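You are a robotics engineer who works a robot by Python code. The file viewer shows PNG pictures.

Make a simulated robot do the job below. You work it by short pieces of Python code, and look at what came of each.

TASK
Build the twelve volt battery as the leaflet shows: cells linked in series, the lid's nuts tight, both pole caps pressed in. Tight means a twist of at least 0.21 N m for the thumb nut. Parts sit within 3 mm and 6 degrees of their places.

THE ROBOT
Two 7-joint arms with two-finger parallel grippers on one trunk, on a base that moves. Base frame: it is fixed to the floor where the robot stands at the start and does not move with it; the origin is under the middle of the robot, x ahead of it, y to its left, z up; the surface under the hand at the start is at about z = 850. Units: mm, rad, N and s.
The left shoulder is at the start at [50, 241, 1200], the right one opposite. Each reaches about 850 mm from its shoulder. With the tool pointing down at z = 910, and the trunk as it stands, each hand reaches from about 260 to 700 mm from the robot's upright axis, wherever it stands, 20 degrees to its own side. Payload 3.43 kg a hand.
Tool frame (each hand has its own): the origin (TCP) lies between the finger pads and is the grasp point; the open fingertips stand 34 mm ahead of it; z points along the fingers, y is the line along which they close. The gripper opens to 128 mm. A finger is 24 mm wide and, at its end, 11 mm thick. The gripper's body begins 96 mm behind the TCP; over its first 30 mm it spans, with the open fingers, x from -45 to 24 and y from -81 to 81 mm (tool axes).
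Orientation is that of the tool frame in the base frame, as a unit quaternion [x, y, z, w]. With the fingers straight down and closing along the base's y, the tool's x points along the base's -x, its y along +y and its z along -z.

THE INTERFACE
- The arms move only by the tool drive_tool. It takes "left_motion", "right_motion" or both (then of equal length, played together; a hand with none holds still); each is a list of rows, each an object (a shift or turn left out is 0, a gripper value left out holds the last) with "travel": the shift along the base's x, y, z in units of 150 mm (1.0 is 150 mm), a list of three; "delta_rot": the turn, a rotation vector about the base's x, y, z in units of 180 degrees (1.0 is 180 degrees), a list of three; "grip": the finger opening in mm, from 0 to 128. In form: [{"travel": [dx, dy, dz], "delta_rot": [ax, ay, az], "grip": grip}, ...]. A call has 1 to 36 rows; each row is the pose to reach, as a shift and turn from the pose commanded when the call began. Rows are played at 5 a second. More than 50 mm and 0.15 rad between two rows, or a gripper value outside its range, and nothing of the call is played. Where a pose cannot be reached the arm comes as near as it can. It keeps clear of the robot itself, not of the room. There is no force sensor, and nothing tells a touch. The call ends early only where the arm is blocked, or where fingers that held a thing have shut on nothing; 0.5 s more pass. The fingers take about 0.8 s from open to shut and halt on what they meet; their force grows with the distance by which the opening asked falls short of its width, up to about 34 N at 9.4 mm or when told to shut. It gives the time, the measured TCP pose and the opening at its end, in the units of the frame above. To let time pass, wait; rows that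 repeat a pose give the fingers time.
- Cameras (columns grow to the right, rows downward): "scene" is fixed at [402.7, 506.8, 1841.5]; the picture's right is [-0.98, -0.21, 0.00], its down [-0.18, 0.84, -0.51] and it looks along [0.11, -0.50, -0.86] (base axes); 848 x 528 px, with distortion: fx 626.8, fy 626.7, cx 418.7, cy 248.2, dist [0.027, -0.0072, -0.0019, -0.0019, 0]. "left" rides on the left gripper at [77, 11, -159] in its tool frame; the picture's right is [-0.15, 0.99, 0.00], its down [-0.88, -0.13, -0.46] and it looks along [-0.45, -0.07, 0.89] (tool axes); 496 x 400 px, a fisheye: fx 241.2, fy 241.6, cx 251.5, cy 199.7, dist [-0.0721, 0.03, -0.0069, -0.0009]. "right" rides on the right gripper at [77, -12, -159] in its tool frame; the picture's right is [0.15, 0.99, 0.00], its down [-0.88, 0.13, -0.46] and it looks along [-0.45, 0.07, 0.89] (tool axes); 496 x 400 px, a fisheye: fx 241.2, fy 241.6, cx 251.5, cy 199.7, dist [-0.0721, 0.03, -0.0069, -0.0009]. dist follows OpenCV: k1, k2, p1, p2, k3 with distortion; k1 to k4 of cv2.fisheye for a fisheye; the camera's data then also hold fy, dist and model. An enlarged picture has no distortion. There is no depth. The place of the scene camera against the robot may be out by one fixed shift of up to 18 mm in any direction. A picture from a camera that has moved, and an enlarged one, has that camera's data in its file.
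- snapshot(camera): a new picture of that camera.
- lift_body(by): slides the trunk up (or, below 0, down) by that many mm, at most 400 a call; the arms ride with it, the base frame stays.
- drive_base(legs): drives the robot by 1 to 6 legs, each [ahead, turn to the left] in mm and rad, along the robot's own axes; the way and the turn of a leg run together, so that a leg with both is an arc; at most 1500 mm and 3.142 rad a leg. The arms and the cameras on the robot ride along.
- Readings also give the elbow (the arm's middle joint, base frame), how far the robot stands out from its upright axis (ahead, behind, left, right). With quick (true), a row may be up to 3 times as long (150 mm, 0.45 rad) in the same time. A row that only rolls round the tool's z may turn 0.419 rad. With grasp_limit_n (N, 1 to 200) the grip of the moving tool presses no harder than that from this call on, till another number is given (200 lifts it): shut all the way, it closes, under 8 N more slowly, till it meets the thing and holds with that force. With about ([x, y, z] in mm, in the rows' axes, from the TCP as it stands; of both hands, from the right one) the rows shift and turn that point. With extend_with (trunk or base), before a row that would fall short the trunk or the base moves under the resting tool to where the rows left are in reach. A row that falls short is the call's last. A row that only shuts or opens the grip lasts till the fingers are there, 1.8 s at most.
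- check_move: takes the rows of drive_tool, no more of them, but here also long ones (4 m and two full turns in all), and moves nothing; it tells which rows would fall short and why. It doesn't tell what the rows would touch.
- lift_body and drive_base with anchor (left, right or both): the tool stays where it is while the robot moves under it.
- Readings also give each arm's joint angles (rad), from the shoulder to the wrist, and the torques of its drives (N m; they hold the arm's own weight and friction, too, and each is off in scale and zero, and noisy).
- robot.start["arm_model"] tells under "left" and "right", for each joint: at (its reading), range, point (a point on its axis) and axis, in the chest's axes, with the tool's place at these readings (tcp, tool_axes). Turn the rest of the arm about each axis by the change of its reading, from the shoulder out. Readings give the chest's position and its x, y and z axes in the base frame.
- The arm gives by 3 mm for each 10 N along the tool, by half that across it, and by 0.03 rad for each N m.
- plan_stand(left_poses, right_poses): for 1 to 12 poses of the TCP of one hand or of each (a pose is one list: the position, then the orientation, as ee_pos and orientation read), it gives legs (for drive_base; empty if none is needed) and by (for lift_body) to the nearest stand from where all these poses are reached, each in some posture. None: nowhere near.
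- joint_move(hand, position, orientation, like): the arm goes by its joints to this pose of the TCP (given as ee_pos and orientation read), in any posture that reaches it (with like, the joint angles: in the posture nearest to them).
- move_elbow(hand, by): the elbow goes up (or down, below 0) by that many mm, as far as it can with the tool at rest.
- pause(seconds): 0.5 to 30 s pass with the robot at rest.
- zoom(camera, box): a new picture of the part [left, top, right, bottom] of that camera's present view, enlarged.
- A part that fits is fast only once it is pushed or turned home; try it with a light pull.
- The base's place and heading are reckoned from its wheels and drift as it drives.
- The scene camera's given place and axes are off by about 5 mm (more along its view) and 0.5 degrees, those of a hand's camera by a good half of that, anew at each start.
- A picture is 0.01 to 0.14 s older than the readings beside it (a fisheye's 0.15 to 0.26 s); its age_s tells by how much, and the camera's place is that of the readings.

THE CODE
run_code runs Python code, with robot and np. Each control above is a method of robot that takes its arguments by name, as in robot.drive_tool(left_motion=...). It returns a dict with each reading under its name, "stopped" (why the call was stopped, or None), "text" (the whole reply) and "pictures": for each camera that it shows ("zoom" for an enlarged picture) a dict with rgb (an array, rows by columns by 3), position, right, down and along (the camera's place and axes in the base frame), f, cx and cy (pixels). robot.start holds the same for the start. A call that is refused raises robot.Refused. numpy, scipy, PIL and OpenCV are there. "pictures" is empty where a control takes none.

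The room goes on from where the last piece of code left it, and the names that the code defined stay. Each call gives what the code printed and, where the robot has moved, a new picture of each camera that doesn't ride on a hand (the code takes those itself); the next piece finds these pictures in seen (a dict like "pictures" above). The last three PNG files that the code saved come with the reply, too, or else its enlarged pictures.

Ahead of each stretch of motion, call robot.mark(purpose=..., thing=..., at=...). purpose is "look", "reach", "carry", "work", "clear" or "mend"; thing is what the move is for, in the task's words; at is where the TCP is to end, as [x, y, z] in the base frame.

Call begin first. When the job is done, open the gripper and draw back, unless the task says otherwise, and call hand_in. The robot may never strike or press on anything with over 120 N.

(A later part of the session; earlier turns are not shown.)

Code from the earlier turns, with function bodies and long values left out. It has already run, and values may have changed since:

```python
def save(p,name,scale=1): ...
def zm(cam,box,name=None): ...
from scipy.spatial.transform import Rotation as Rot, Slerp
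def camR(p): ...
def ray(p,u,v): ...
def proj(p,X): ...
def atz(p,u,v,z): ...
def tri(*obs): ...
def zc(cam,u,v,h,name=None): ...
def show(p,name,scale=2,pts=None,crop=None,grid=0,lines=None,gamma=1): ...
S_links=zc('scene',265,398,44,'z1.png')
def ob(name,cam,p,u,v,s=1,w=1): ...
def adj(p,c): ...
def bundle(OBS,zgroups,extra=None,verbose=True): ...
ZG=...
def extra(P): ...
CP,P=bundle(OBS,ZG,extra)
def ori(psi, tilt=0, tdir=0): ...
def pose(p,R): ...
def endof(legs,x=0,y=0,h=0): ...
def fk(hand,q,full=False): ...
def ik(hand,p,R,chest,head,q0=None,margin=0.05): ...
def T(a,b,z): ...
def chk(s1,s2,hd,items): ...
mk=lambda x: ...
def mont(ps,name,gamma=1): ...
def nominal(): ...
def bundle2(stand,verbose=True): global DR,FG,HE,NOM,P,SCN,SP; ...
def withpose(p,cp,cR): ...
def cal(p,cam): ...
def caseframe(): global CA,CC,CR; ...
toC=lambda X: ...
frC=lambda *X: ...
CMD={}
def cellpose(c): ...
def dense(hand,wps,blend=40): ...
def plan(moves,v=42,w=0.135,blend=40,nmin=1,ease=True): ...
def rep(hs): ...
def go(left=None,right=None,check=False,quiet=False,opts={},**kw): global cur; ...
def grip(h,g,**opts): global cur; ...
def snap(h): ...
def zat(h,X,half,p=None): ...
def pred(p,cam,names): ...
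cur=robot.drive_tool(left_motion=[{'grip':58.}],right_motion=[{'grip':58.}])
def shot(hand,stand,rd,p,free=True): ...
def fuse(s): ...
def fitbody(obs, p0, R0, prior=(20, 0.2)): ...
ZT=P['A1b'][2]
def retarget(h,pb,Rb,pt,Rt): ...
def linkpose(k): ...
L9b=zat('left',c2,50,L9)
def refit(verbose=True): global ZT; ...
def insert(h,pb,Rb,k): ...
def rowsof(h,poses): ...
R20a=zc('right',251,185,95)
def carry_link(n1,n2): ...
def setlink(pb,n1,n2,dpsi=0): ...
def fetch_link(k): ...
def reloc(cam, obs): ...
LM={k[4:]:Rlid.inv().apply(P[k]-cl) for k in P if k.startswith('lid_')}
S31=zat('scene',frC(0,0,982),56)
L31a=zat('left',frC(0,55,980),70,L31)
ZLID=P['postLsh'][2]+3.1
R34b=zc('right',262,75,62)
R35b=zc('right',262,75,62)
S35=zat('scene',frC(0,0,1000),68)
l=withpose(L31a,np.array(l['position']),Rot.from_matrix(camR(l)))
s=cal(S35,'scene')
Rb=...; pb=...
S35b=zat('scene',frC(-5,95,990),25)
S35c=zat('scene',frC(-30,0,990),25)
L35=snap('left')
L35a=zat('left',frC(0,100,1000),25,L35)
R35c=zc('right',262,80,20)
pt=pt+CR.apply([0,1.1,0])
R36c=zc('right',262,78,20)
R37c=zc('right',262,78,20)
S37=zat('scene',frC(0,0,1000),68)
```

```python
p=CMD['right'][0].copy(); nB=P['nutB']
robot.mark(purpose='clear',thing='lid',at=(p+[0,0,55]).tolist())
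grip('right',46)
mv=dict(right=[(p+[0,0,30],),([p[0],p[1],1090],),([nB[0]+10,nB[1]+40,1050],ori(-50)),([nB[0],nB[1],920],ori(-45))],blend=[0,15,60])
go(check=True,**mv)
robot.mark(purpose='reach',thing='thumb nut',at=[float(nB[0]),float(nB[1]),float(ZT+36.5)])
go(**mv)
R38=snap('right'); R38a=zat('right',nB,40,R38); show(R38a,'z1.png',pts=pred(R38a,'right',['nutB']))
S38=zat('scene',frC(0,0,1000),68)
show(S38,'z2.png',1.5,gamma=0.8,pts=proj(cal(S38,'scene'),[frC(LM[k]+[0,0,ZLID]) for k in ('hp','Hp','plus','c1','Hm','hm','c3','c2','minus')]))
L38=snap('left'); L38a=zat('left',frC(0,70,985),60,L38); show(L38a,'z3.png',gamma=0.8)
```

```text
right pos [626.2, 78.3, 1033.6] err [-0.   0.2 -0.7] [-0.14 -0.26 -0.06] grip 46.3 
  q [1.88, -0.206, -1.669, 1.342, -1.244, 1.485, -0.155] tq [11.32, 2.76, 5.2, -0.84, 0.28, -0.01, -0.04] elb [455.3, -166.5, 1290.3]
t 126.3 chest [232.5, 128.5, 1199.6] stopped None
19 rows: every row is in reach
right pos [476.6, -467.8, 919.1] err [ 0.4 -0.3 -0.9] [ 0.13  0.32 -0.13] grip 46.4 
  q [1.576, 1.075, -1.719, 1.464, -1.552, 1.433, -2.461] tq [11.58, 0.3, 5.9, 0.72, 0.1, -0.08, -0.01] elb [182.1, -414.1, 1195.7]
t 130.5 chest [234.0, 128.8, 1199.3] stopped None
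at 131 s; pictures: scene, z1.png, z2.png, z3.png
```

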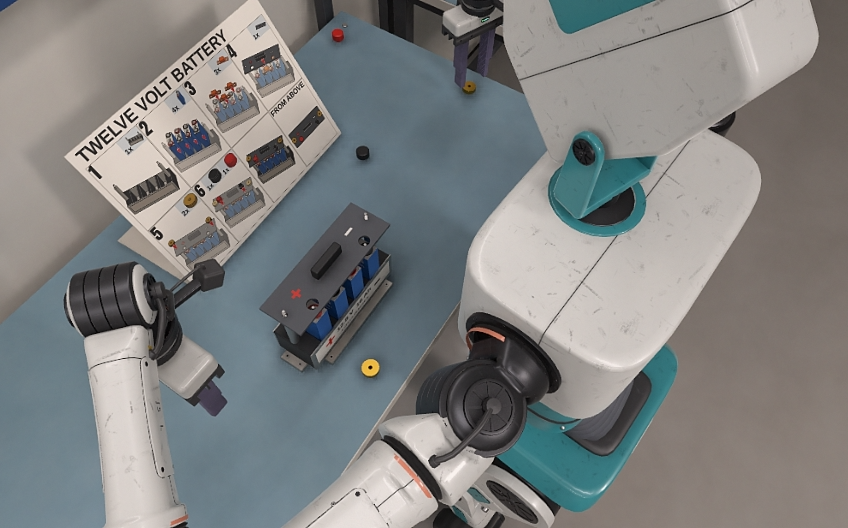

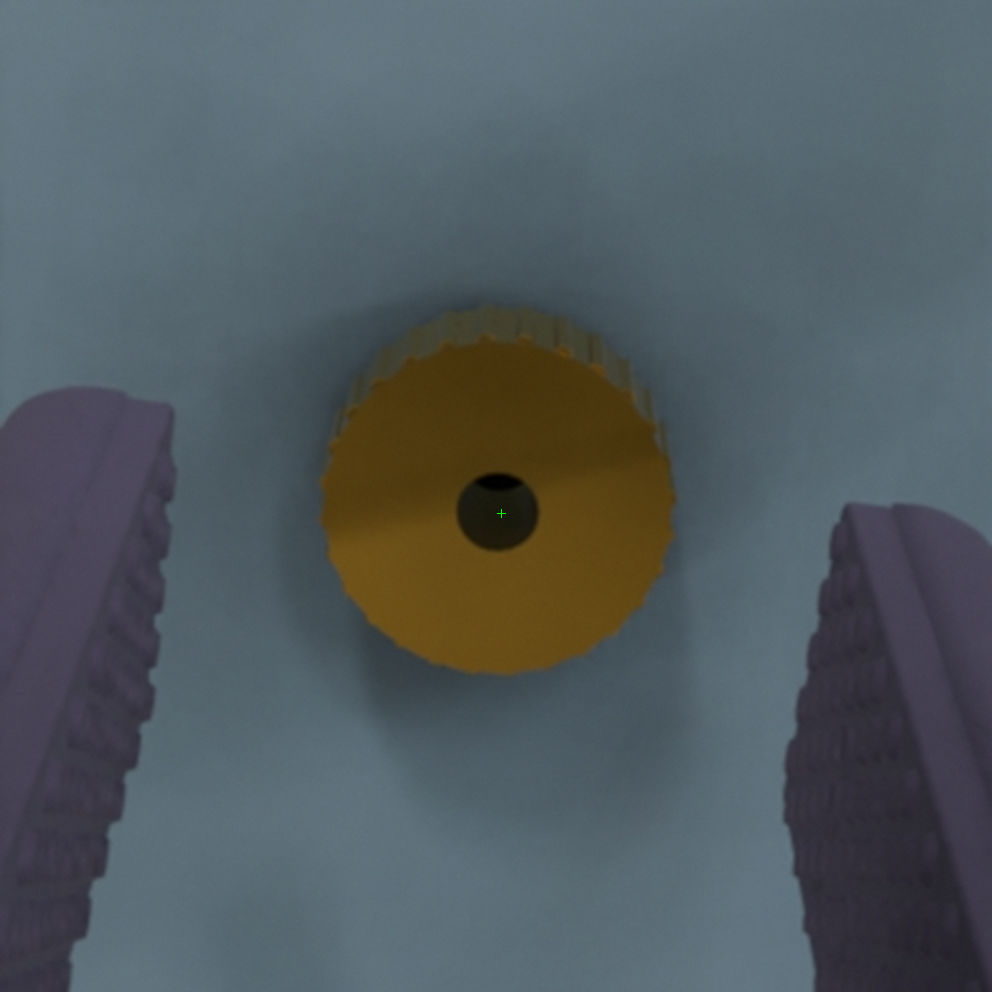

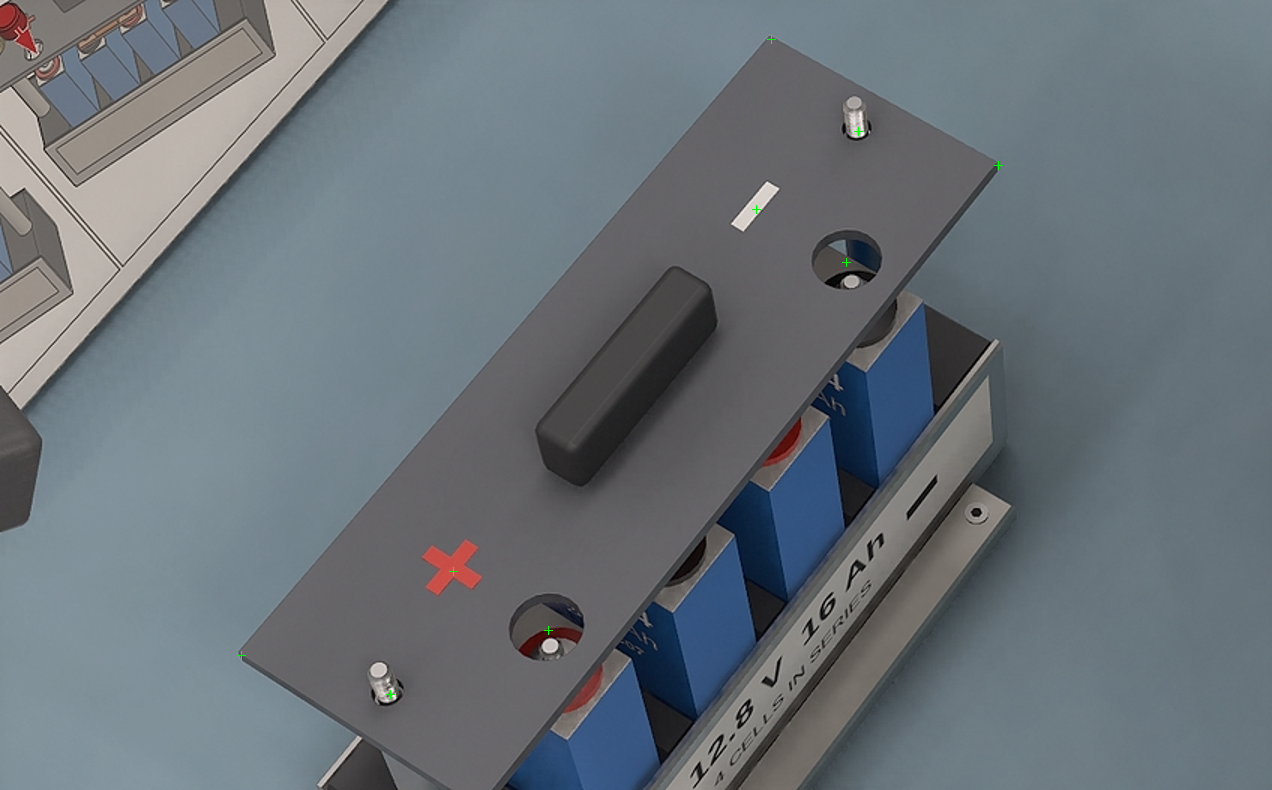

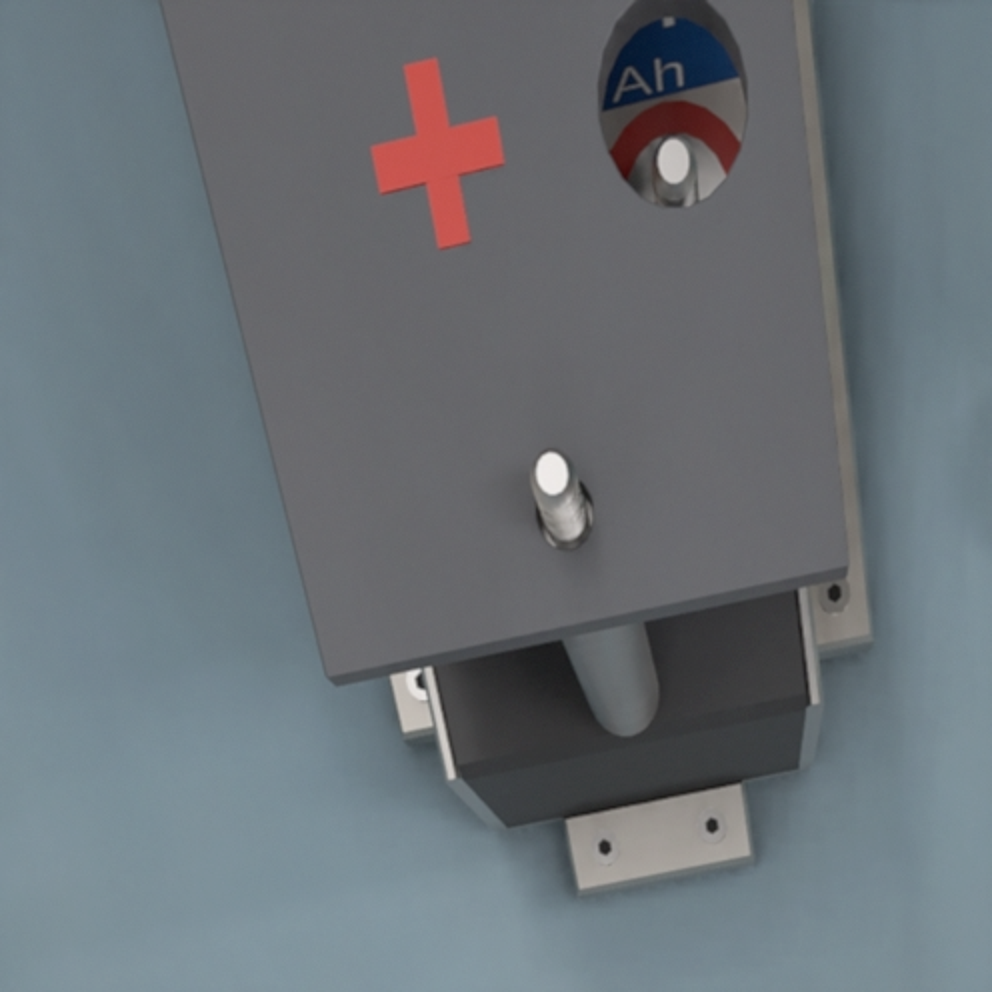

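```python
ob('nutB','right',R38a,498,511.5,2)
for n,u,v in [('tipL',552,473),('L_plus',438,153.5),('L_c1',329,677),('L_c4',848,567),('s1',605,847),('s2',712.5,825),('s3',834.5,593)]: ob(n,'left',L38a,u,v,2)
for n,u,v in [('tipL',378.5,669.5),('tipR',854,103),('L_plus',451.5,567.5),('L_c1',239,653),('L_Hp',546.5,627.5),('L_Hm',847,260),('L_c3',998,162),('L_c2',770,36),('L_minus',755,206.5)]: ob(n,'scene',S38,u,v,1.5)
for k in ('plus','c1','c2','c3','c4','Hp','Hm','minus'): P['L_'+k]=frC(LM[k]+[0,0,998])
P['tipL']=P['postLtip'].copy(); P['tipR']=P['postRtip'].copy()
ZG.append(['L_'+k for k in ('plus','c1','c2','c3','c4','Hp','Hm','minus')]); ZG[7]+=['tipL','tipR']
refit()
for k in ['tipL','tipR']+ZG[-1]: print(k,toC(P[k]).round(1))
nB=P['nutB']; k=[k for k in SP if k[0]=='right'][-1]; off=SP[k][2]-CMD['right'][0]; print('off',off)
go(right=[([nB[0]-off[0]*.7,nB[1]-off[1]*.7,ZT+36.5],None,42)],v=14)
z=zc('right',251,175,40)
grip('right',0)
R39a=zc('right',251,175,40); mont([z,R39a],'z1.png')
def intool(h,p,u,v,zt,s=1):
    d=HE[h][1].apply(camR(p).T@ray(p,(u+.5)/s-.5,(v+.5)/s-.5)[1]); o=HE[h][0]; return o+d*(zt-o[2])/d[2]
tR_=P['tipR']; p=CMD['right'][0].copy()
mv=dict(right=[(p+[0,0,20],),([p[0]+15,p[1]+60,1075],ori(-25)),([tR_[0],tR_[1],1078],ori(34)),([tR_[0],tR_[1],1053],)],blend=[5,70,12])
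go(check=True,**mv)
assert 25<cur['right_gripper_width']<30
robot.mark(purpose='carry',thing='thumb nut',at=[float(tR_[0]),float(tR_[1]),1040])
go(**mv)
R40=snap('right'); R40a=zc('right',251,175,40); R40b=zc('right',290,170,85); mont([R40a,R40b],'z2.png',0.8)
S40=zat('scene',tR_+[0,0,5],30); show(S40,'z3.png',1.5,pts=pred(S40,'scene',['tipR']))
```

```text
cost 175.9 [('FLbot', 'left', 0, 2.0), ('Dred', 'scene', 21, 1.9), ('Dblk', 'left', 2, 1.8), ('C4', 'right', 3, 1.7), ('blackcap', 'right', 3, 1.7), ('B1', 'left', 0, 1.6)] [0.6 0.9 0.4 0.6 0.9 0.4 1.1 0.7]
he [[ 2.349  1.803 -5.436  0.016 -0.048 -0.131]
 [-1.487  3.543 -0.573  0.314 -0.135 -0.053]] 
sd [[0.242 0.224 0.77  0.042 0.043 0.041]
 [0.219 0.195 0.765 0.038 0.037 0.037]] 
scene [  0.623   4.005 -18.679   0.225   0.446  -0.105] fg [0.114 0.928 0.4  ] dr [-2.713  5.236 -0.03   0.    -0.     0.   ]
[[-0.723 -0.288  0.011  0.008  0.018  0.019]
 [-0.567  0.136 -0.589  0.009  0.026 -0.023]
 [ 0.192  0.063  0.038  0.001 -0.004 -0.   ]
 [ 0.255  0.069 -0.194  0.018 -0.014  0.011]]
case [625.851  78.025   0.   ] -22.538627129106317 table 850.3723844912636
tipL [   0.4  100.1 1010.9]
tipR [   0.3 -100.1 1010.8]
L_plus [  8.4  64.6 999.3]
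L_c1 [ 37.8 112.4 999.3]
L_c2 [  37.7 -111.6  999.3]
L_c3 [ -38.2 -111.7  999.3]
L_c4 [-37.5 112.5 999.3]
L_Hp [-22.   65.  999.3]
L_Hm [-22.2 -64.1 999.3]
L_minus [  8.2 -64.3 999.3]
off [-0.138 -0.291 -0.154]
right pos [475.8, -468.6, 886.7] err [-0.4 -1.2 -0.2] [ 0.13  0.32 -0.13] grip 43.4 
  q [1.511, 1.059, -1.731, 1.44, -1.573, 1.36, -2.464] tq [11.37, 0.58, 5.84, 0.72, 0.16, -0.07, -0.02] elb [188.0, -417.4, 1187.7]
t 131.8 chest [234.1, 128.7, 1199.3] stopped None
right pos [475.7, -468.5, 887.0] err [-0.5 -1.1  0.1] [ 0.13  0.32 -0.13] grip 25.0 
  q [1.511, 1.059, -1.731, 1.44, -1.573, 1.36, -2.464] tq [11.35, 0.43, 5.69, 0.43, 0.19, 0.02, -0.05] elb [188.0, -417.4, 1187.7]
t 132.8 chest [234.0, 128.8, 1199.3] stopped None
17 rows: every row is in reach
Traceback (most recent call last):
  File "code66", line 20, in <module>
    assert 25<cur['right_gripper_width']<30
           ^^^^^^^^^^^^^^^^^^^^^^^^^^^^^^^^
AssertionError
at 133 s; pictures: scene, z1.png
```

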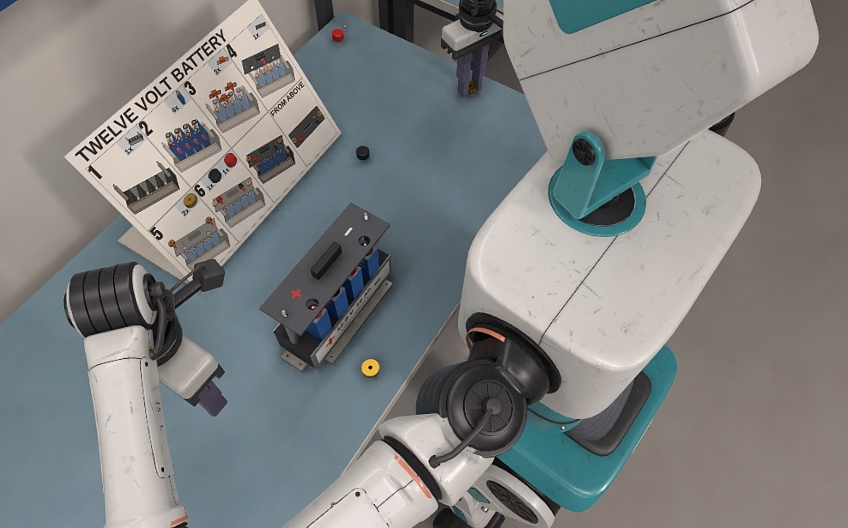

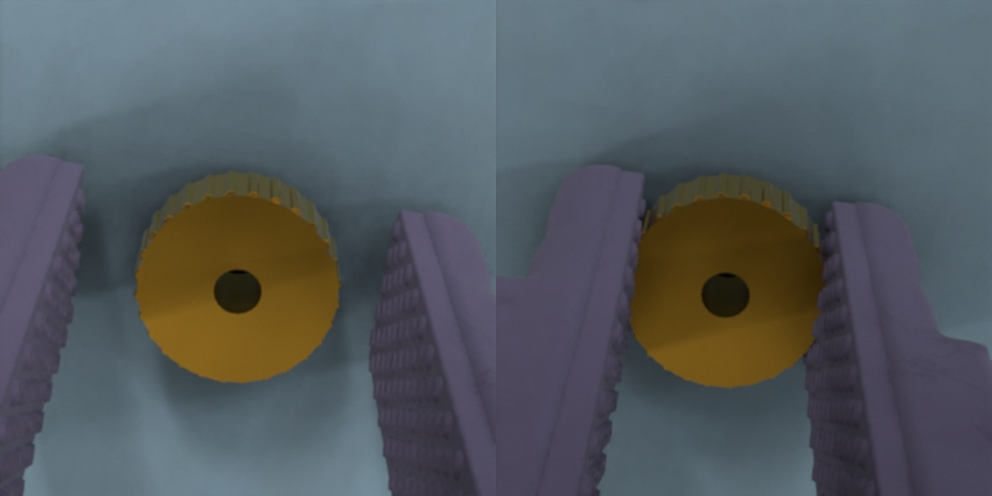

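```python
print(intool('right',R39a,725.5-496,295,23.3))
robot.mark(purpose='carry',thing='thumb nut',at=[float(tR_[0]),float(tR_[1]),1040])
go(**mv)
R40=snap('right'); R40a=zc('right',251,175,40); R40b=zc('right',310,170,85); show(R40a,'z1.png',gamma=0.8,pts=pred(R40a,'right',['tipR','L_c3','L_c2'])); show(R40b,'z2.png',gamma=0.8,pts=pred(R40b,'right',['L_c3','L_c2','L_Hm','L_minus','nutA','s5']))
S40=zat('scene',tR_+[0,0,5],30); show(S40,'z3.png',1.5,pts=pred(S40,'scene',['tipR']))
```

```text
[ 0.142 -0.284 23.3  ]
right pos [587.4, -15.1, 1052.8] err [-0.3 -0.5 -0.2] [0.22 0.07 0.08] grip 24.9 
  q [1.789, 0.12, -1.524, 1.648, -1.346, 1.625, -2.69] tq [12.44, 1.53, 6.12, -0.3, 0.16, -0.05, -0.01] elb [419.0, -267.2, 1267.9]
t 136.6 chest [234.1, 128.6, 1199.4] stopped None
at 137 s; pictures: scene, z1.png, z2.png, z3.png
```

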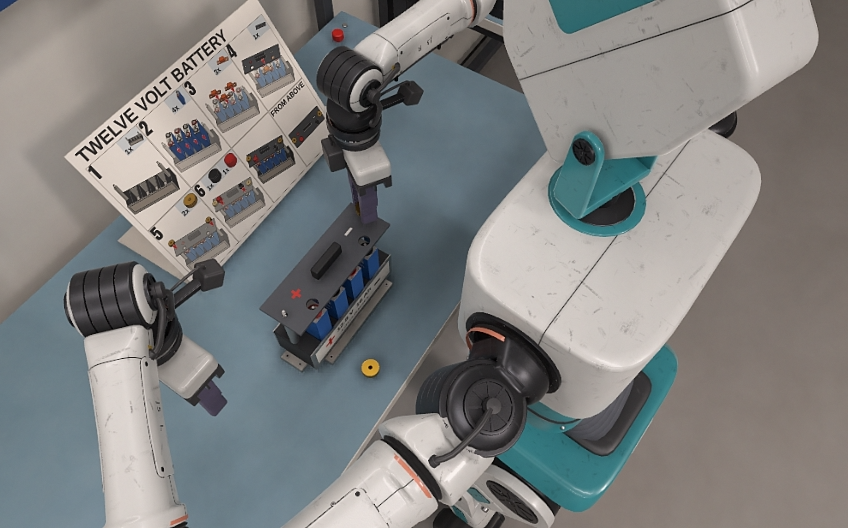

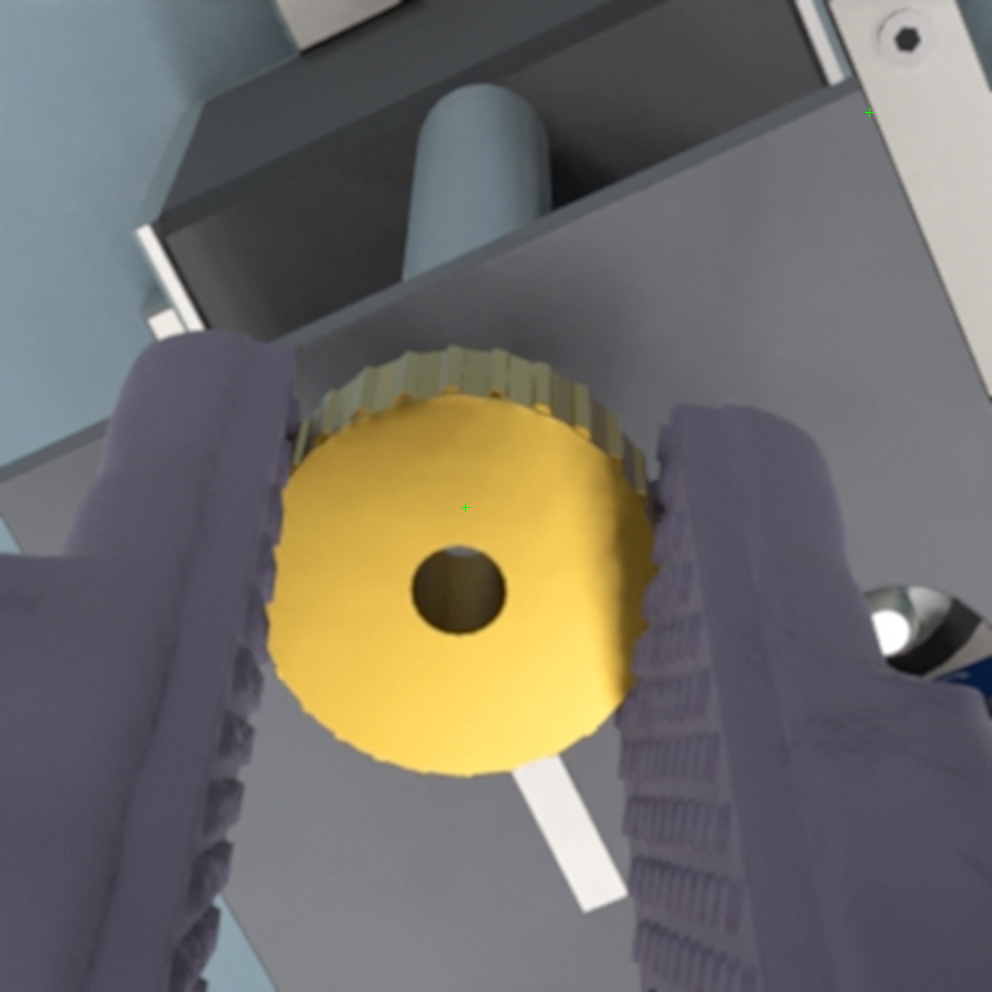

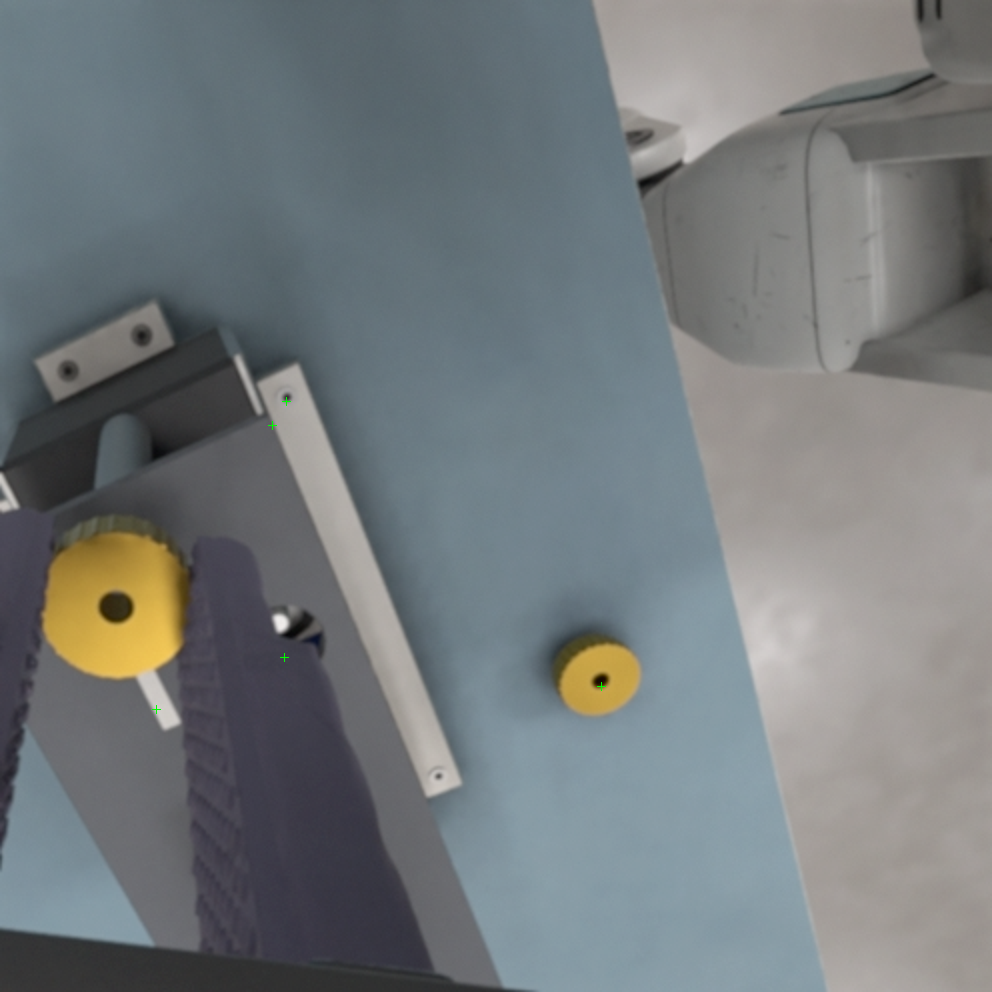

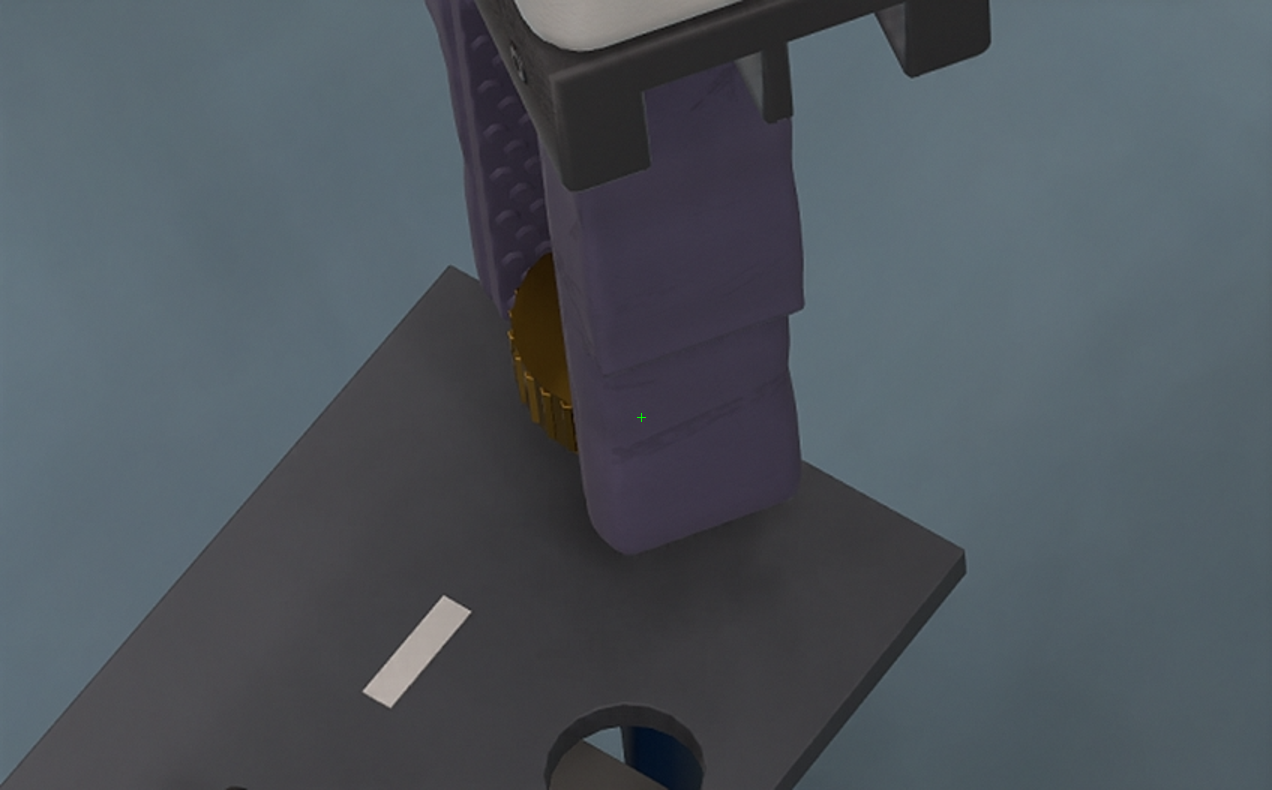

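```python
for n,u,v in [('L_c3',863,91),('s5',907,38),('BRtop',135,229)]: ob(n,'right',R40a,u,v,2)
for n,u,v in [('nutA',601,681),('s3',438.5,776)]: ob(n,'right',R40b,u,v,2,0.6)
for n,u,v in [('L_c2',450,265),('L_c3',965,548),('L_minus',417,651.5)]: ob(n,'scene',S40,u,v,1.5)
R40c=zc('right',222,175,30); show(R40c,'z1.png',gamma=0.8,pts=pred(R40c,'right',['L_c2']))
refit()
k=('right',)+tuple(np.round(R40['position'],1)); tp,tR=SP[k][2:]
nt=intool('right',R40a,459,589.5,23.3,2); print(nt)
a=cal(R40a,'right')
print('dia',np.linalg.norm(intool('right',R40a,264,600,23.3,2)-intool('right',R40a,657,570,23.3,2)), np.linalg.norm(atz(cal(R38a,'right'),319/2,518/2,P['nutB'][2])-atz(cal(R38a,'right'),677/2,497/2,P['nutB'][2])))
nb=tp+tR.apply(nt+[0,0,13.2]); print('nut bottom',toC(nb),'tip',toC(P['tipR']),toC(P['L_c3']),'tilt',tR.apply([0,0,1]),'true-cmd',tp-CMD['right'][0])
```

```text
cost 184.5 [('FLbot', 'left', 0, 2.0), ('Dred', 'scene', 22, 1.9), ('Dblk', 'left', 2, 1.8), ('BRtop', 'right', 21, 1.8), ('C4', 'right', 3, 1.7), ('blackcap', 'right', 3, 1.7)] [0.6 1.  0.3 0.6 1.  0.2 0.9 0.8]
he [[ 2.345  1.82  -5.35   0.017 -0.048 -0.138]
 [-1.496  3.489 -0.553  0.292 -0.122 -0.058]] 
sd [[0.241 0.221 0.769 0.042 0.043 0.041]
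 [0.212 0.191 0.763 0.036 0.036 0.037]] 
scene [  0.603   4.052 -18.783   0.228   0.443  -0.109] fg [0.112 0.912 0.393] dr [-2.84   5.179 -0.03   0.    -0.     0.   ]
[[-0.525  0.079 -0.63   0.006  0.022 -0.023]
 [ 0.153  0.048  0.031  0.001 -0.003 -0.   ]
 [ 0.261  0.057 -0.178  0.018 -0.001  0.015]
 [ 0.844  0.248  0.946  0.048 -0.041 -0.003]]
case [625.776  77.999   0.   ] -22.545943503199666 table 850.2824121578767
[ 0.163 -0.375 23.3  ]
dia 27.121309911905595 28.527181360219604
nut bottom [   0.823 -100.561 1017.223] tip [   0.291 -100.146 1010.722] [ -37.599 -112.227  998.52 ] tilt [-0.001  0.003 -1.   ] true-cmd [ 0.215 -0.358  0.724]
at 137 s; pictures: z1.png
```

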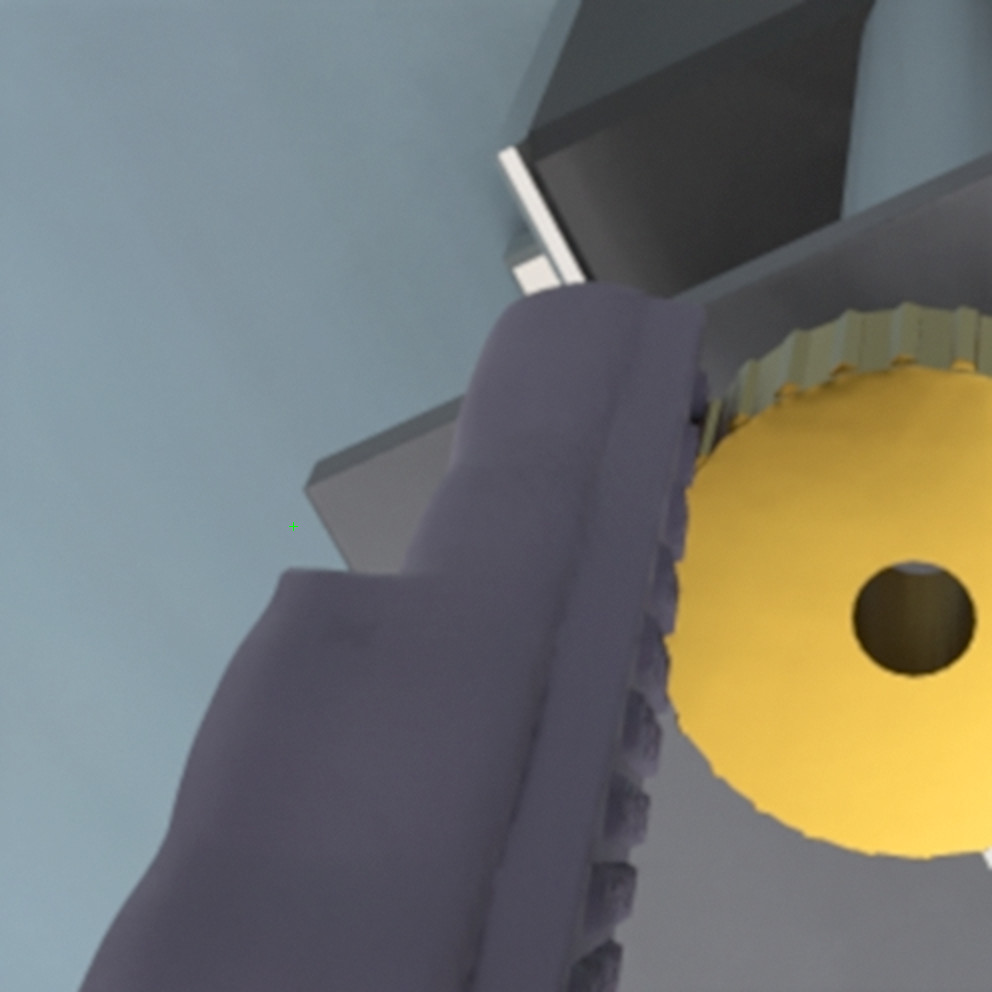

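```python
ob('L_c2','right',R40c,304,489,2)
def jac(h,q):
    p0,R0_=fk(h,q); J=np.zeros((6,7))
    for i in range(7):
        d=np.array(q,float); d[i]+=1e-5; p1,R1=fk(h,d); J[:3,i]=(p1-p0)/1e-5/1000; J[3:,i]=Rot.from_matrix(R1@R0_.T).as_rotvec()/1e-5
    return J
TQ0={}
def tare(h): TQ0[h]=np.array(cur[h+'_joint torques'])
def force(h):
    J=jac(h,cur[h+'_joint angles']); dt=np.array(cur[h+'_joint torques'])-TQ0[h]; w=1/np.array([.5,.5,.35,.35,.08,.08,.06])
    F=np.linalg.lstsq(J[[0,1,2,5]].T*w[:,None],dt*w,rcond=None)[0]
    F[:3]=CR.inv().apply(Rot.from_euler('z',cur['robot x, y, heading'][2]).apply(F[:3])); print('  push (case axes) N',F[:3].round(1),'twist about up',F[3].round(2)); return F
tare('right')
pn=CMD['right'][0]+np.r_[(P['tipR']-nb)[:2],0]
go(right=[(pn+[0,0,-4],),(pn+[0,0,-11],)],v=3,blend=1); force('right')
R41a=zc('right',251,175,40); show(R41a,'z1.png',gamma=0.8)
```

```text
right pos [587.8, -14.9, 1040.7] err [ 0.4 -0.9 -1.3] [-0.03  0.11 -0.17] grip 25.1 
  q [1.772, 0.117, -1.541, 1.656, -1.367, 1.607, -2.681] tq [13.0, 1.07, 6.36, -0.46, 0.08, 0.0, -0.04] elb [422.2, -265.9, 1264.0]
t 138.1 chest [234.1, 128.8, 1199.3] stopped None
  push (case axes) N [ 0.3 -0.2  1. ] twist about up 0.04
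at 138 s; pictures: scene, z1.png
```

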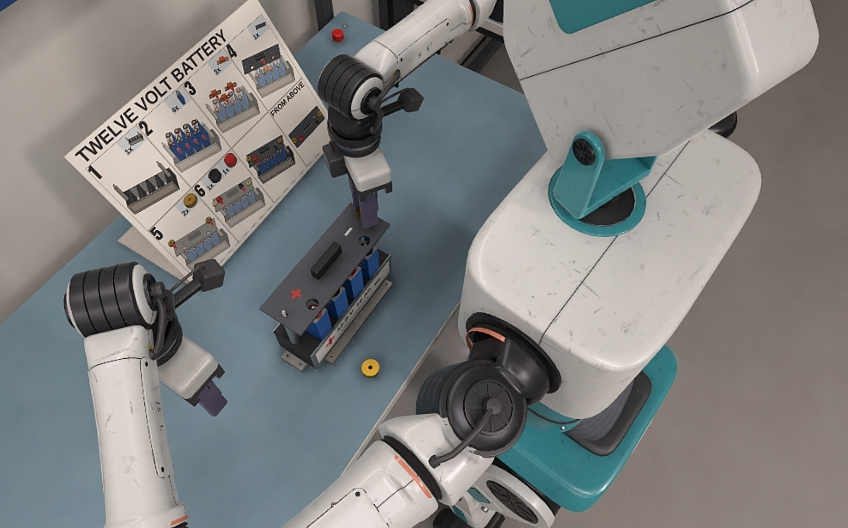

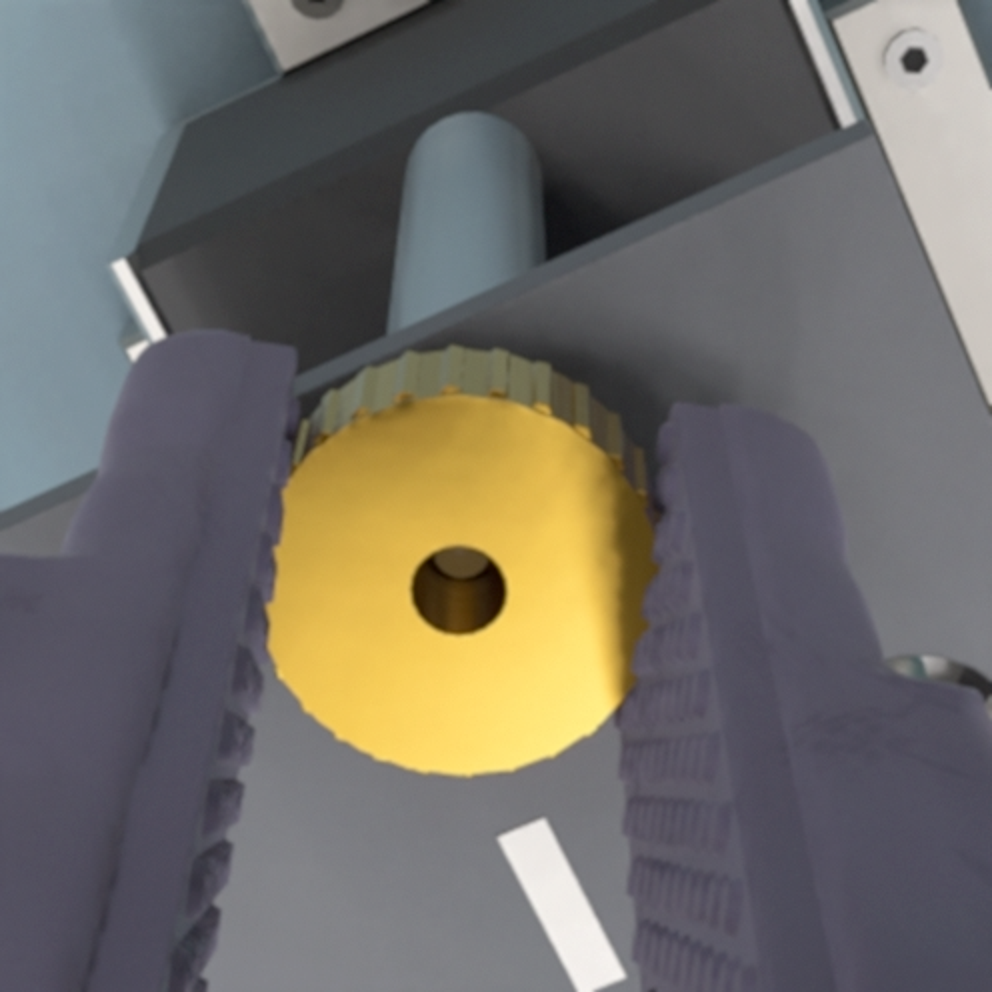

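```python
go(right=[(pn+[0,0,-18],)],v=3); force('right')
R42a=zc('right',251,175,40); show(R42a,'z1.png',gamma=0.8)
print(cur['text'])
```

```text
right pos [587.7, -14.9, 1040.7] err [ 0.3 -0.9  5.7] [ 0.    0.   -0.17] grip 25.2 
  q [1.768, 0.117, -1.541, 1.656, -1.368, 1.607, -2.683] tq [7.96, -0.01, 2.22, 0.15, -0.05, -0.48, -0.05] elb [424.5, -266.7, 1261.8]
t 139.1 chest [232.5, 129.1, 1200.5] stopped None
  push (case axes) N [  1.1   1.8 -13.8] twist about up 0.04
clock: 139.1
left_ee_pos: [723.7, 311.8, 1075.0]
left_orientation: [-0.548, 0.837, -0.001, -0.001]
left_gripper_width: 46.7
left_joint angles: [1.963, 1.456, -1.609, 2.054, -1.36, 1.859, -0.859]
left_joint torques: [5.92, -3.15, 6.51, -0.51, 0.04, -0.06, -0.13]
left_elbow: [582.4, 564.3, 1220.6]
right_ee_pos: [587.7, -14.9, 1040.7]
right_orientation: [-0.291, 0.957, 0.0, 0.0]
right_gripper_width: 25.2
right_joint angles: [1.768, 0.117, -1.541, 1.656, -1.368, 1.607, -2.683]
right_joint torques: [7.96, -0.01, 2.22, 0.15, -0.05, -0.48, -0.05]
right_elbow: [424.5, -266.7, 1261.8]
right joints allow a turn about the tool's z of: [6.283, -0.349]
trunk travel left (down, up): [-372.0, 29.0]
robot x, y, heading: [231.5, 131.3, -0.493]
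stands out: [449.0, 280.0, 608.0, 306.0]
chest position: [232.5, 129.1, 1200.5]
chest axes: [[0.8805, -0.474, 0.0008], [0.474, 0.8805, 0.0002], [-0.0008, 0.0002, 1.0]]
at 139 s; pictures: scene, z1.png
```

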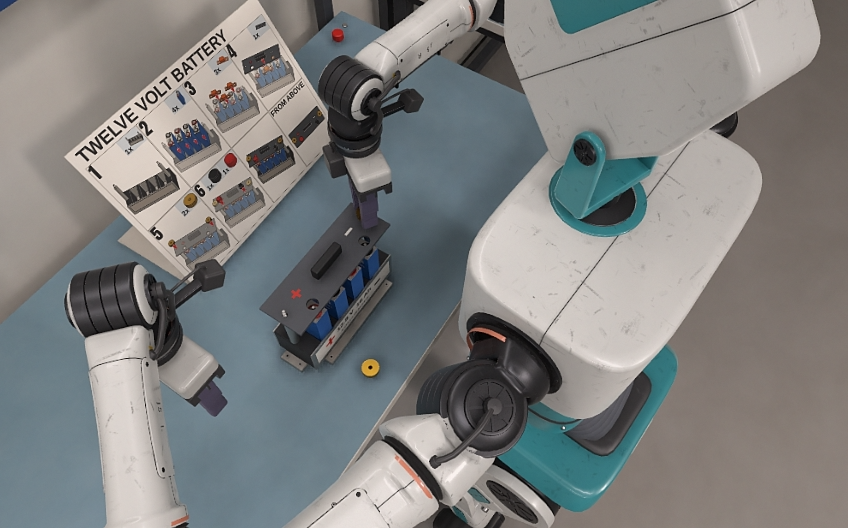

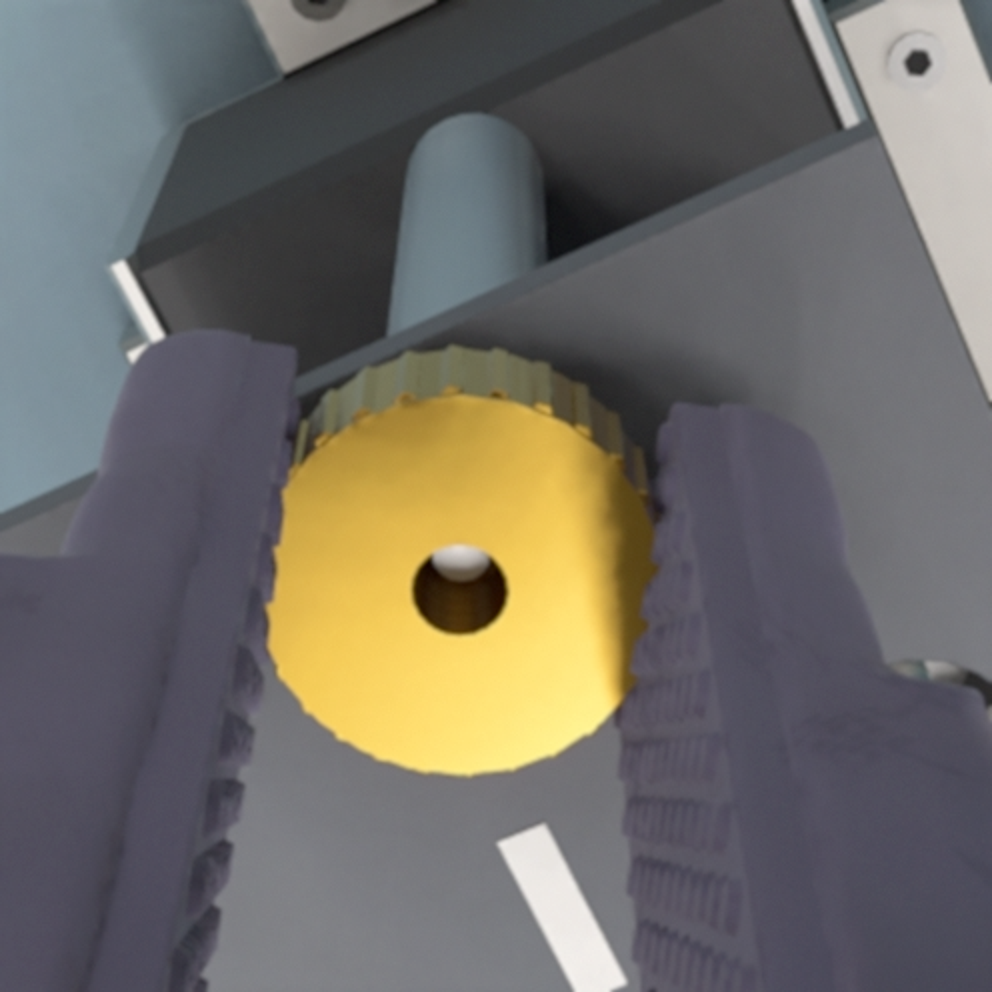

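```python
def roll(h,deg,dz=0,step=0.3,g=None,**opts):
    # deg>0: clockwise from above
    global cur
    p0,R0_,g0=CMD[h]; ax=R0_.apply([0,0,1]); tot=np.radians(abs(deg)); sg=np.sign(deg)
    first=min(0.12,tot/2); n=max(0,int(np.ceil((tot-2*first)/step-1e-9)))
    ang=np.r_[first,first+(tot-2*first)*np.arange(1,n+1)/max(n,1),tot]*sg
    rows=[{'travel':[0,0,dz/150],'delta_rot':(ax*a/np.pi).tolist()} for a in ang]
    if g is not None:
        for r in rows: r['grip']=float(g)
    cur=robot.drive_tool(**{h+'_motion':rows},**opts)
    CMD[h]=[p0+[0,0,dz],Rot.from_rotvec(ax*ang[-1])*R0_,g0 if g is None else float(g)]
    rep([h]); force(h)
    if cur['stopped']: print(cur['text']); raise RuntimeError('stopped')
robot.mark(purpose='work',thing='thumb nut',at=(CMD['right'][0]).tolist())
roll('right',150,dz=2.5)
R43a=zc('right',251,175,40); show(R43a,'z1.png',gamma=0.8)
S43=zat('scene',tR_+[0,0,5],30); show(S43,'z3.png',1.5,pts=pred(S43,'scene',['tipR']))
```

```text
right pos [587.6, -15.0, 1040.3] err [ 0.2 -1.   2.8] [ 0.12 -0.19 -0.15] grip 25.2 
  q [1.958, 0.106, -1.74, 1.66, -1.196, 1.419, -0.117] tq [10.5, 1.23, 3.92, -1.3, 0.09, -0.29, -0.02] elb [408.2, -253.5, 1315.1]
t 141.7 chest [232.8, 129.0, 1200.4] stopped None
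  push (case axes) N [ 1.   0.8 -6.2] twist about up -0.04
at 142 s; pictures: scene, z1.png, z3.png
```

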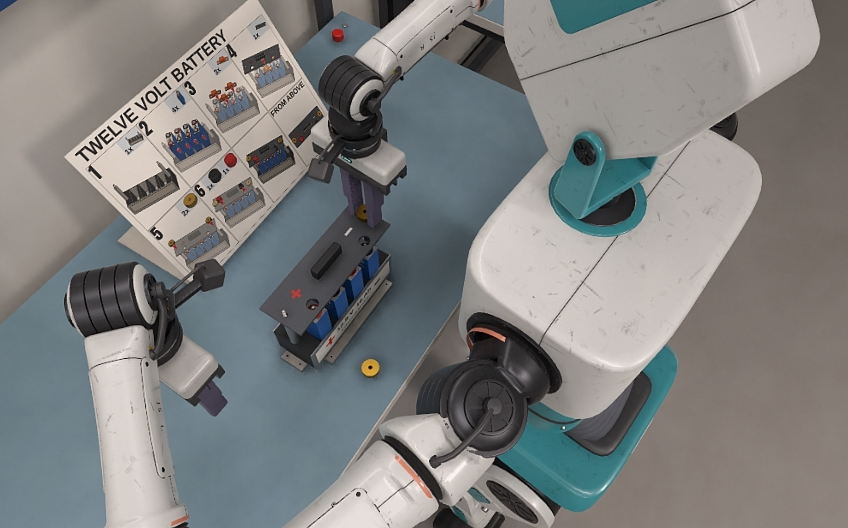

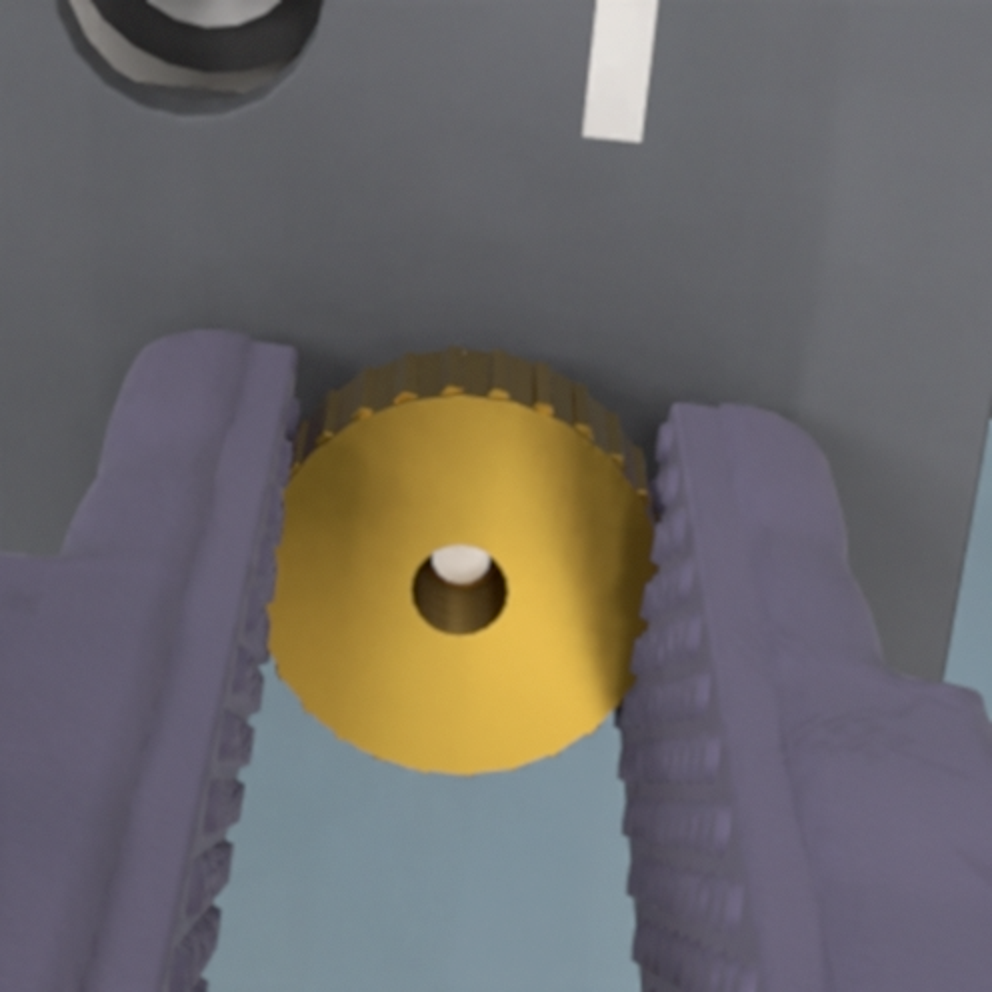

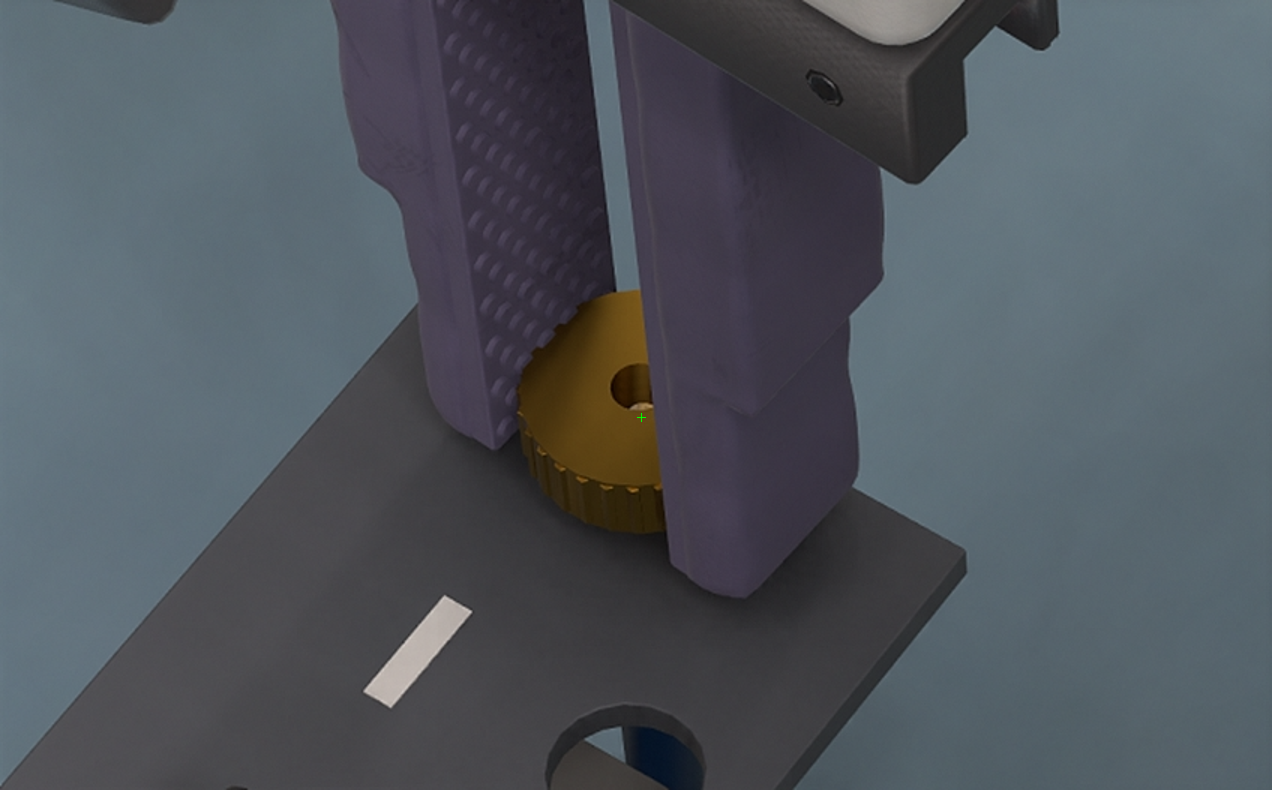

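```python
def nutz(S,u,v,tip,s=1.5):
    o,d=ray(cal(S,'scene'),(u+.5)/s-.5,(v+.5)/s-.5); t=((P[tip]-o)[:2]@d[:2])/(d[:2]@d[:2]); X=o+t*d; return X[2],np.linalg.norm((X-P[tip])[:2])
print(nutz(S43,638,386.5,'tipR'))
roll('right',170,step=0.36)
R44a=zc('right',251,175,40); show(R44a,'z1.png',gamma=0.8)
S44=zat('scene',tR_+[0,0,5],30); show(S44,'z3.png',1.5,pts=pred(S44,'scene',['tipR']))
print([l for l in cur['text'].split('\n') if 'allow' in l])
```

```text
(np.float64(1017.2931716095785), np.float64(0.07129353685567298))
right pos [588.0, -15.2, 1040.5] err [ 0.6 -1.2  3. ] [ 0.   -0.    0.06] grip 25.2 
  q [2.321, -0.038, -2.133, 1.66, -0.757, 1.082, 2.611] tq [9.58, 2.45, 2.0, -2.23, 0.04, -0.38, 0.01] elb [384.4, -193.4, 1404.6]
t 144.0 chest [233.5, 130.0, 1200.5] stopped None
  push (case axes) N [ 3.   0.1 -7.1] twist about up -0.21
["right joints allow a turn about the tool's z of: [0.698, -5.934]"]
at 144 s; pictures: scene, z1.png, z3.png
```

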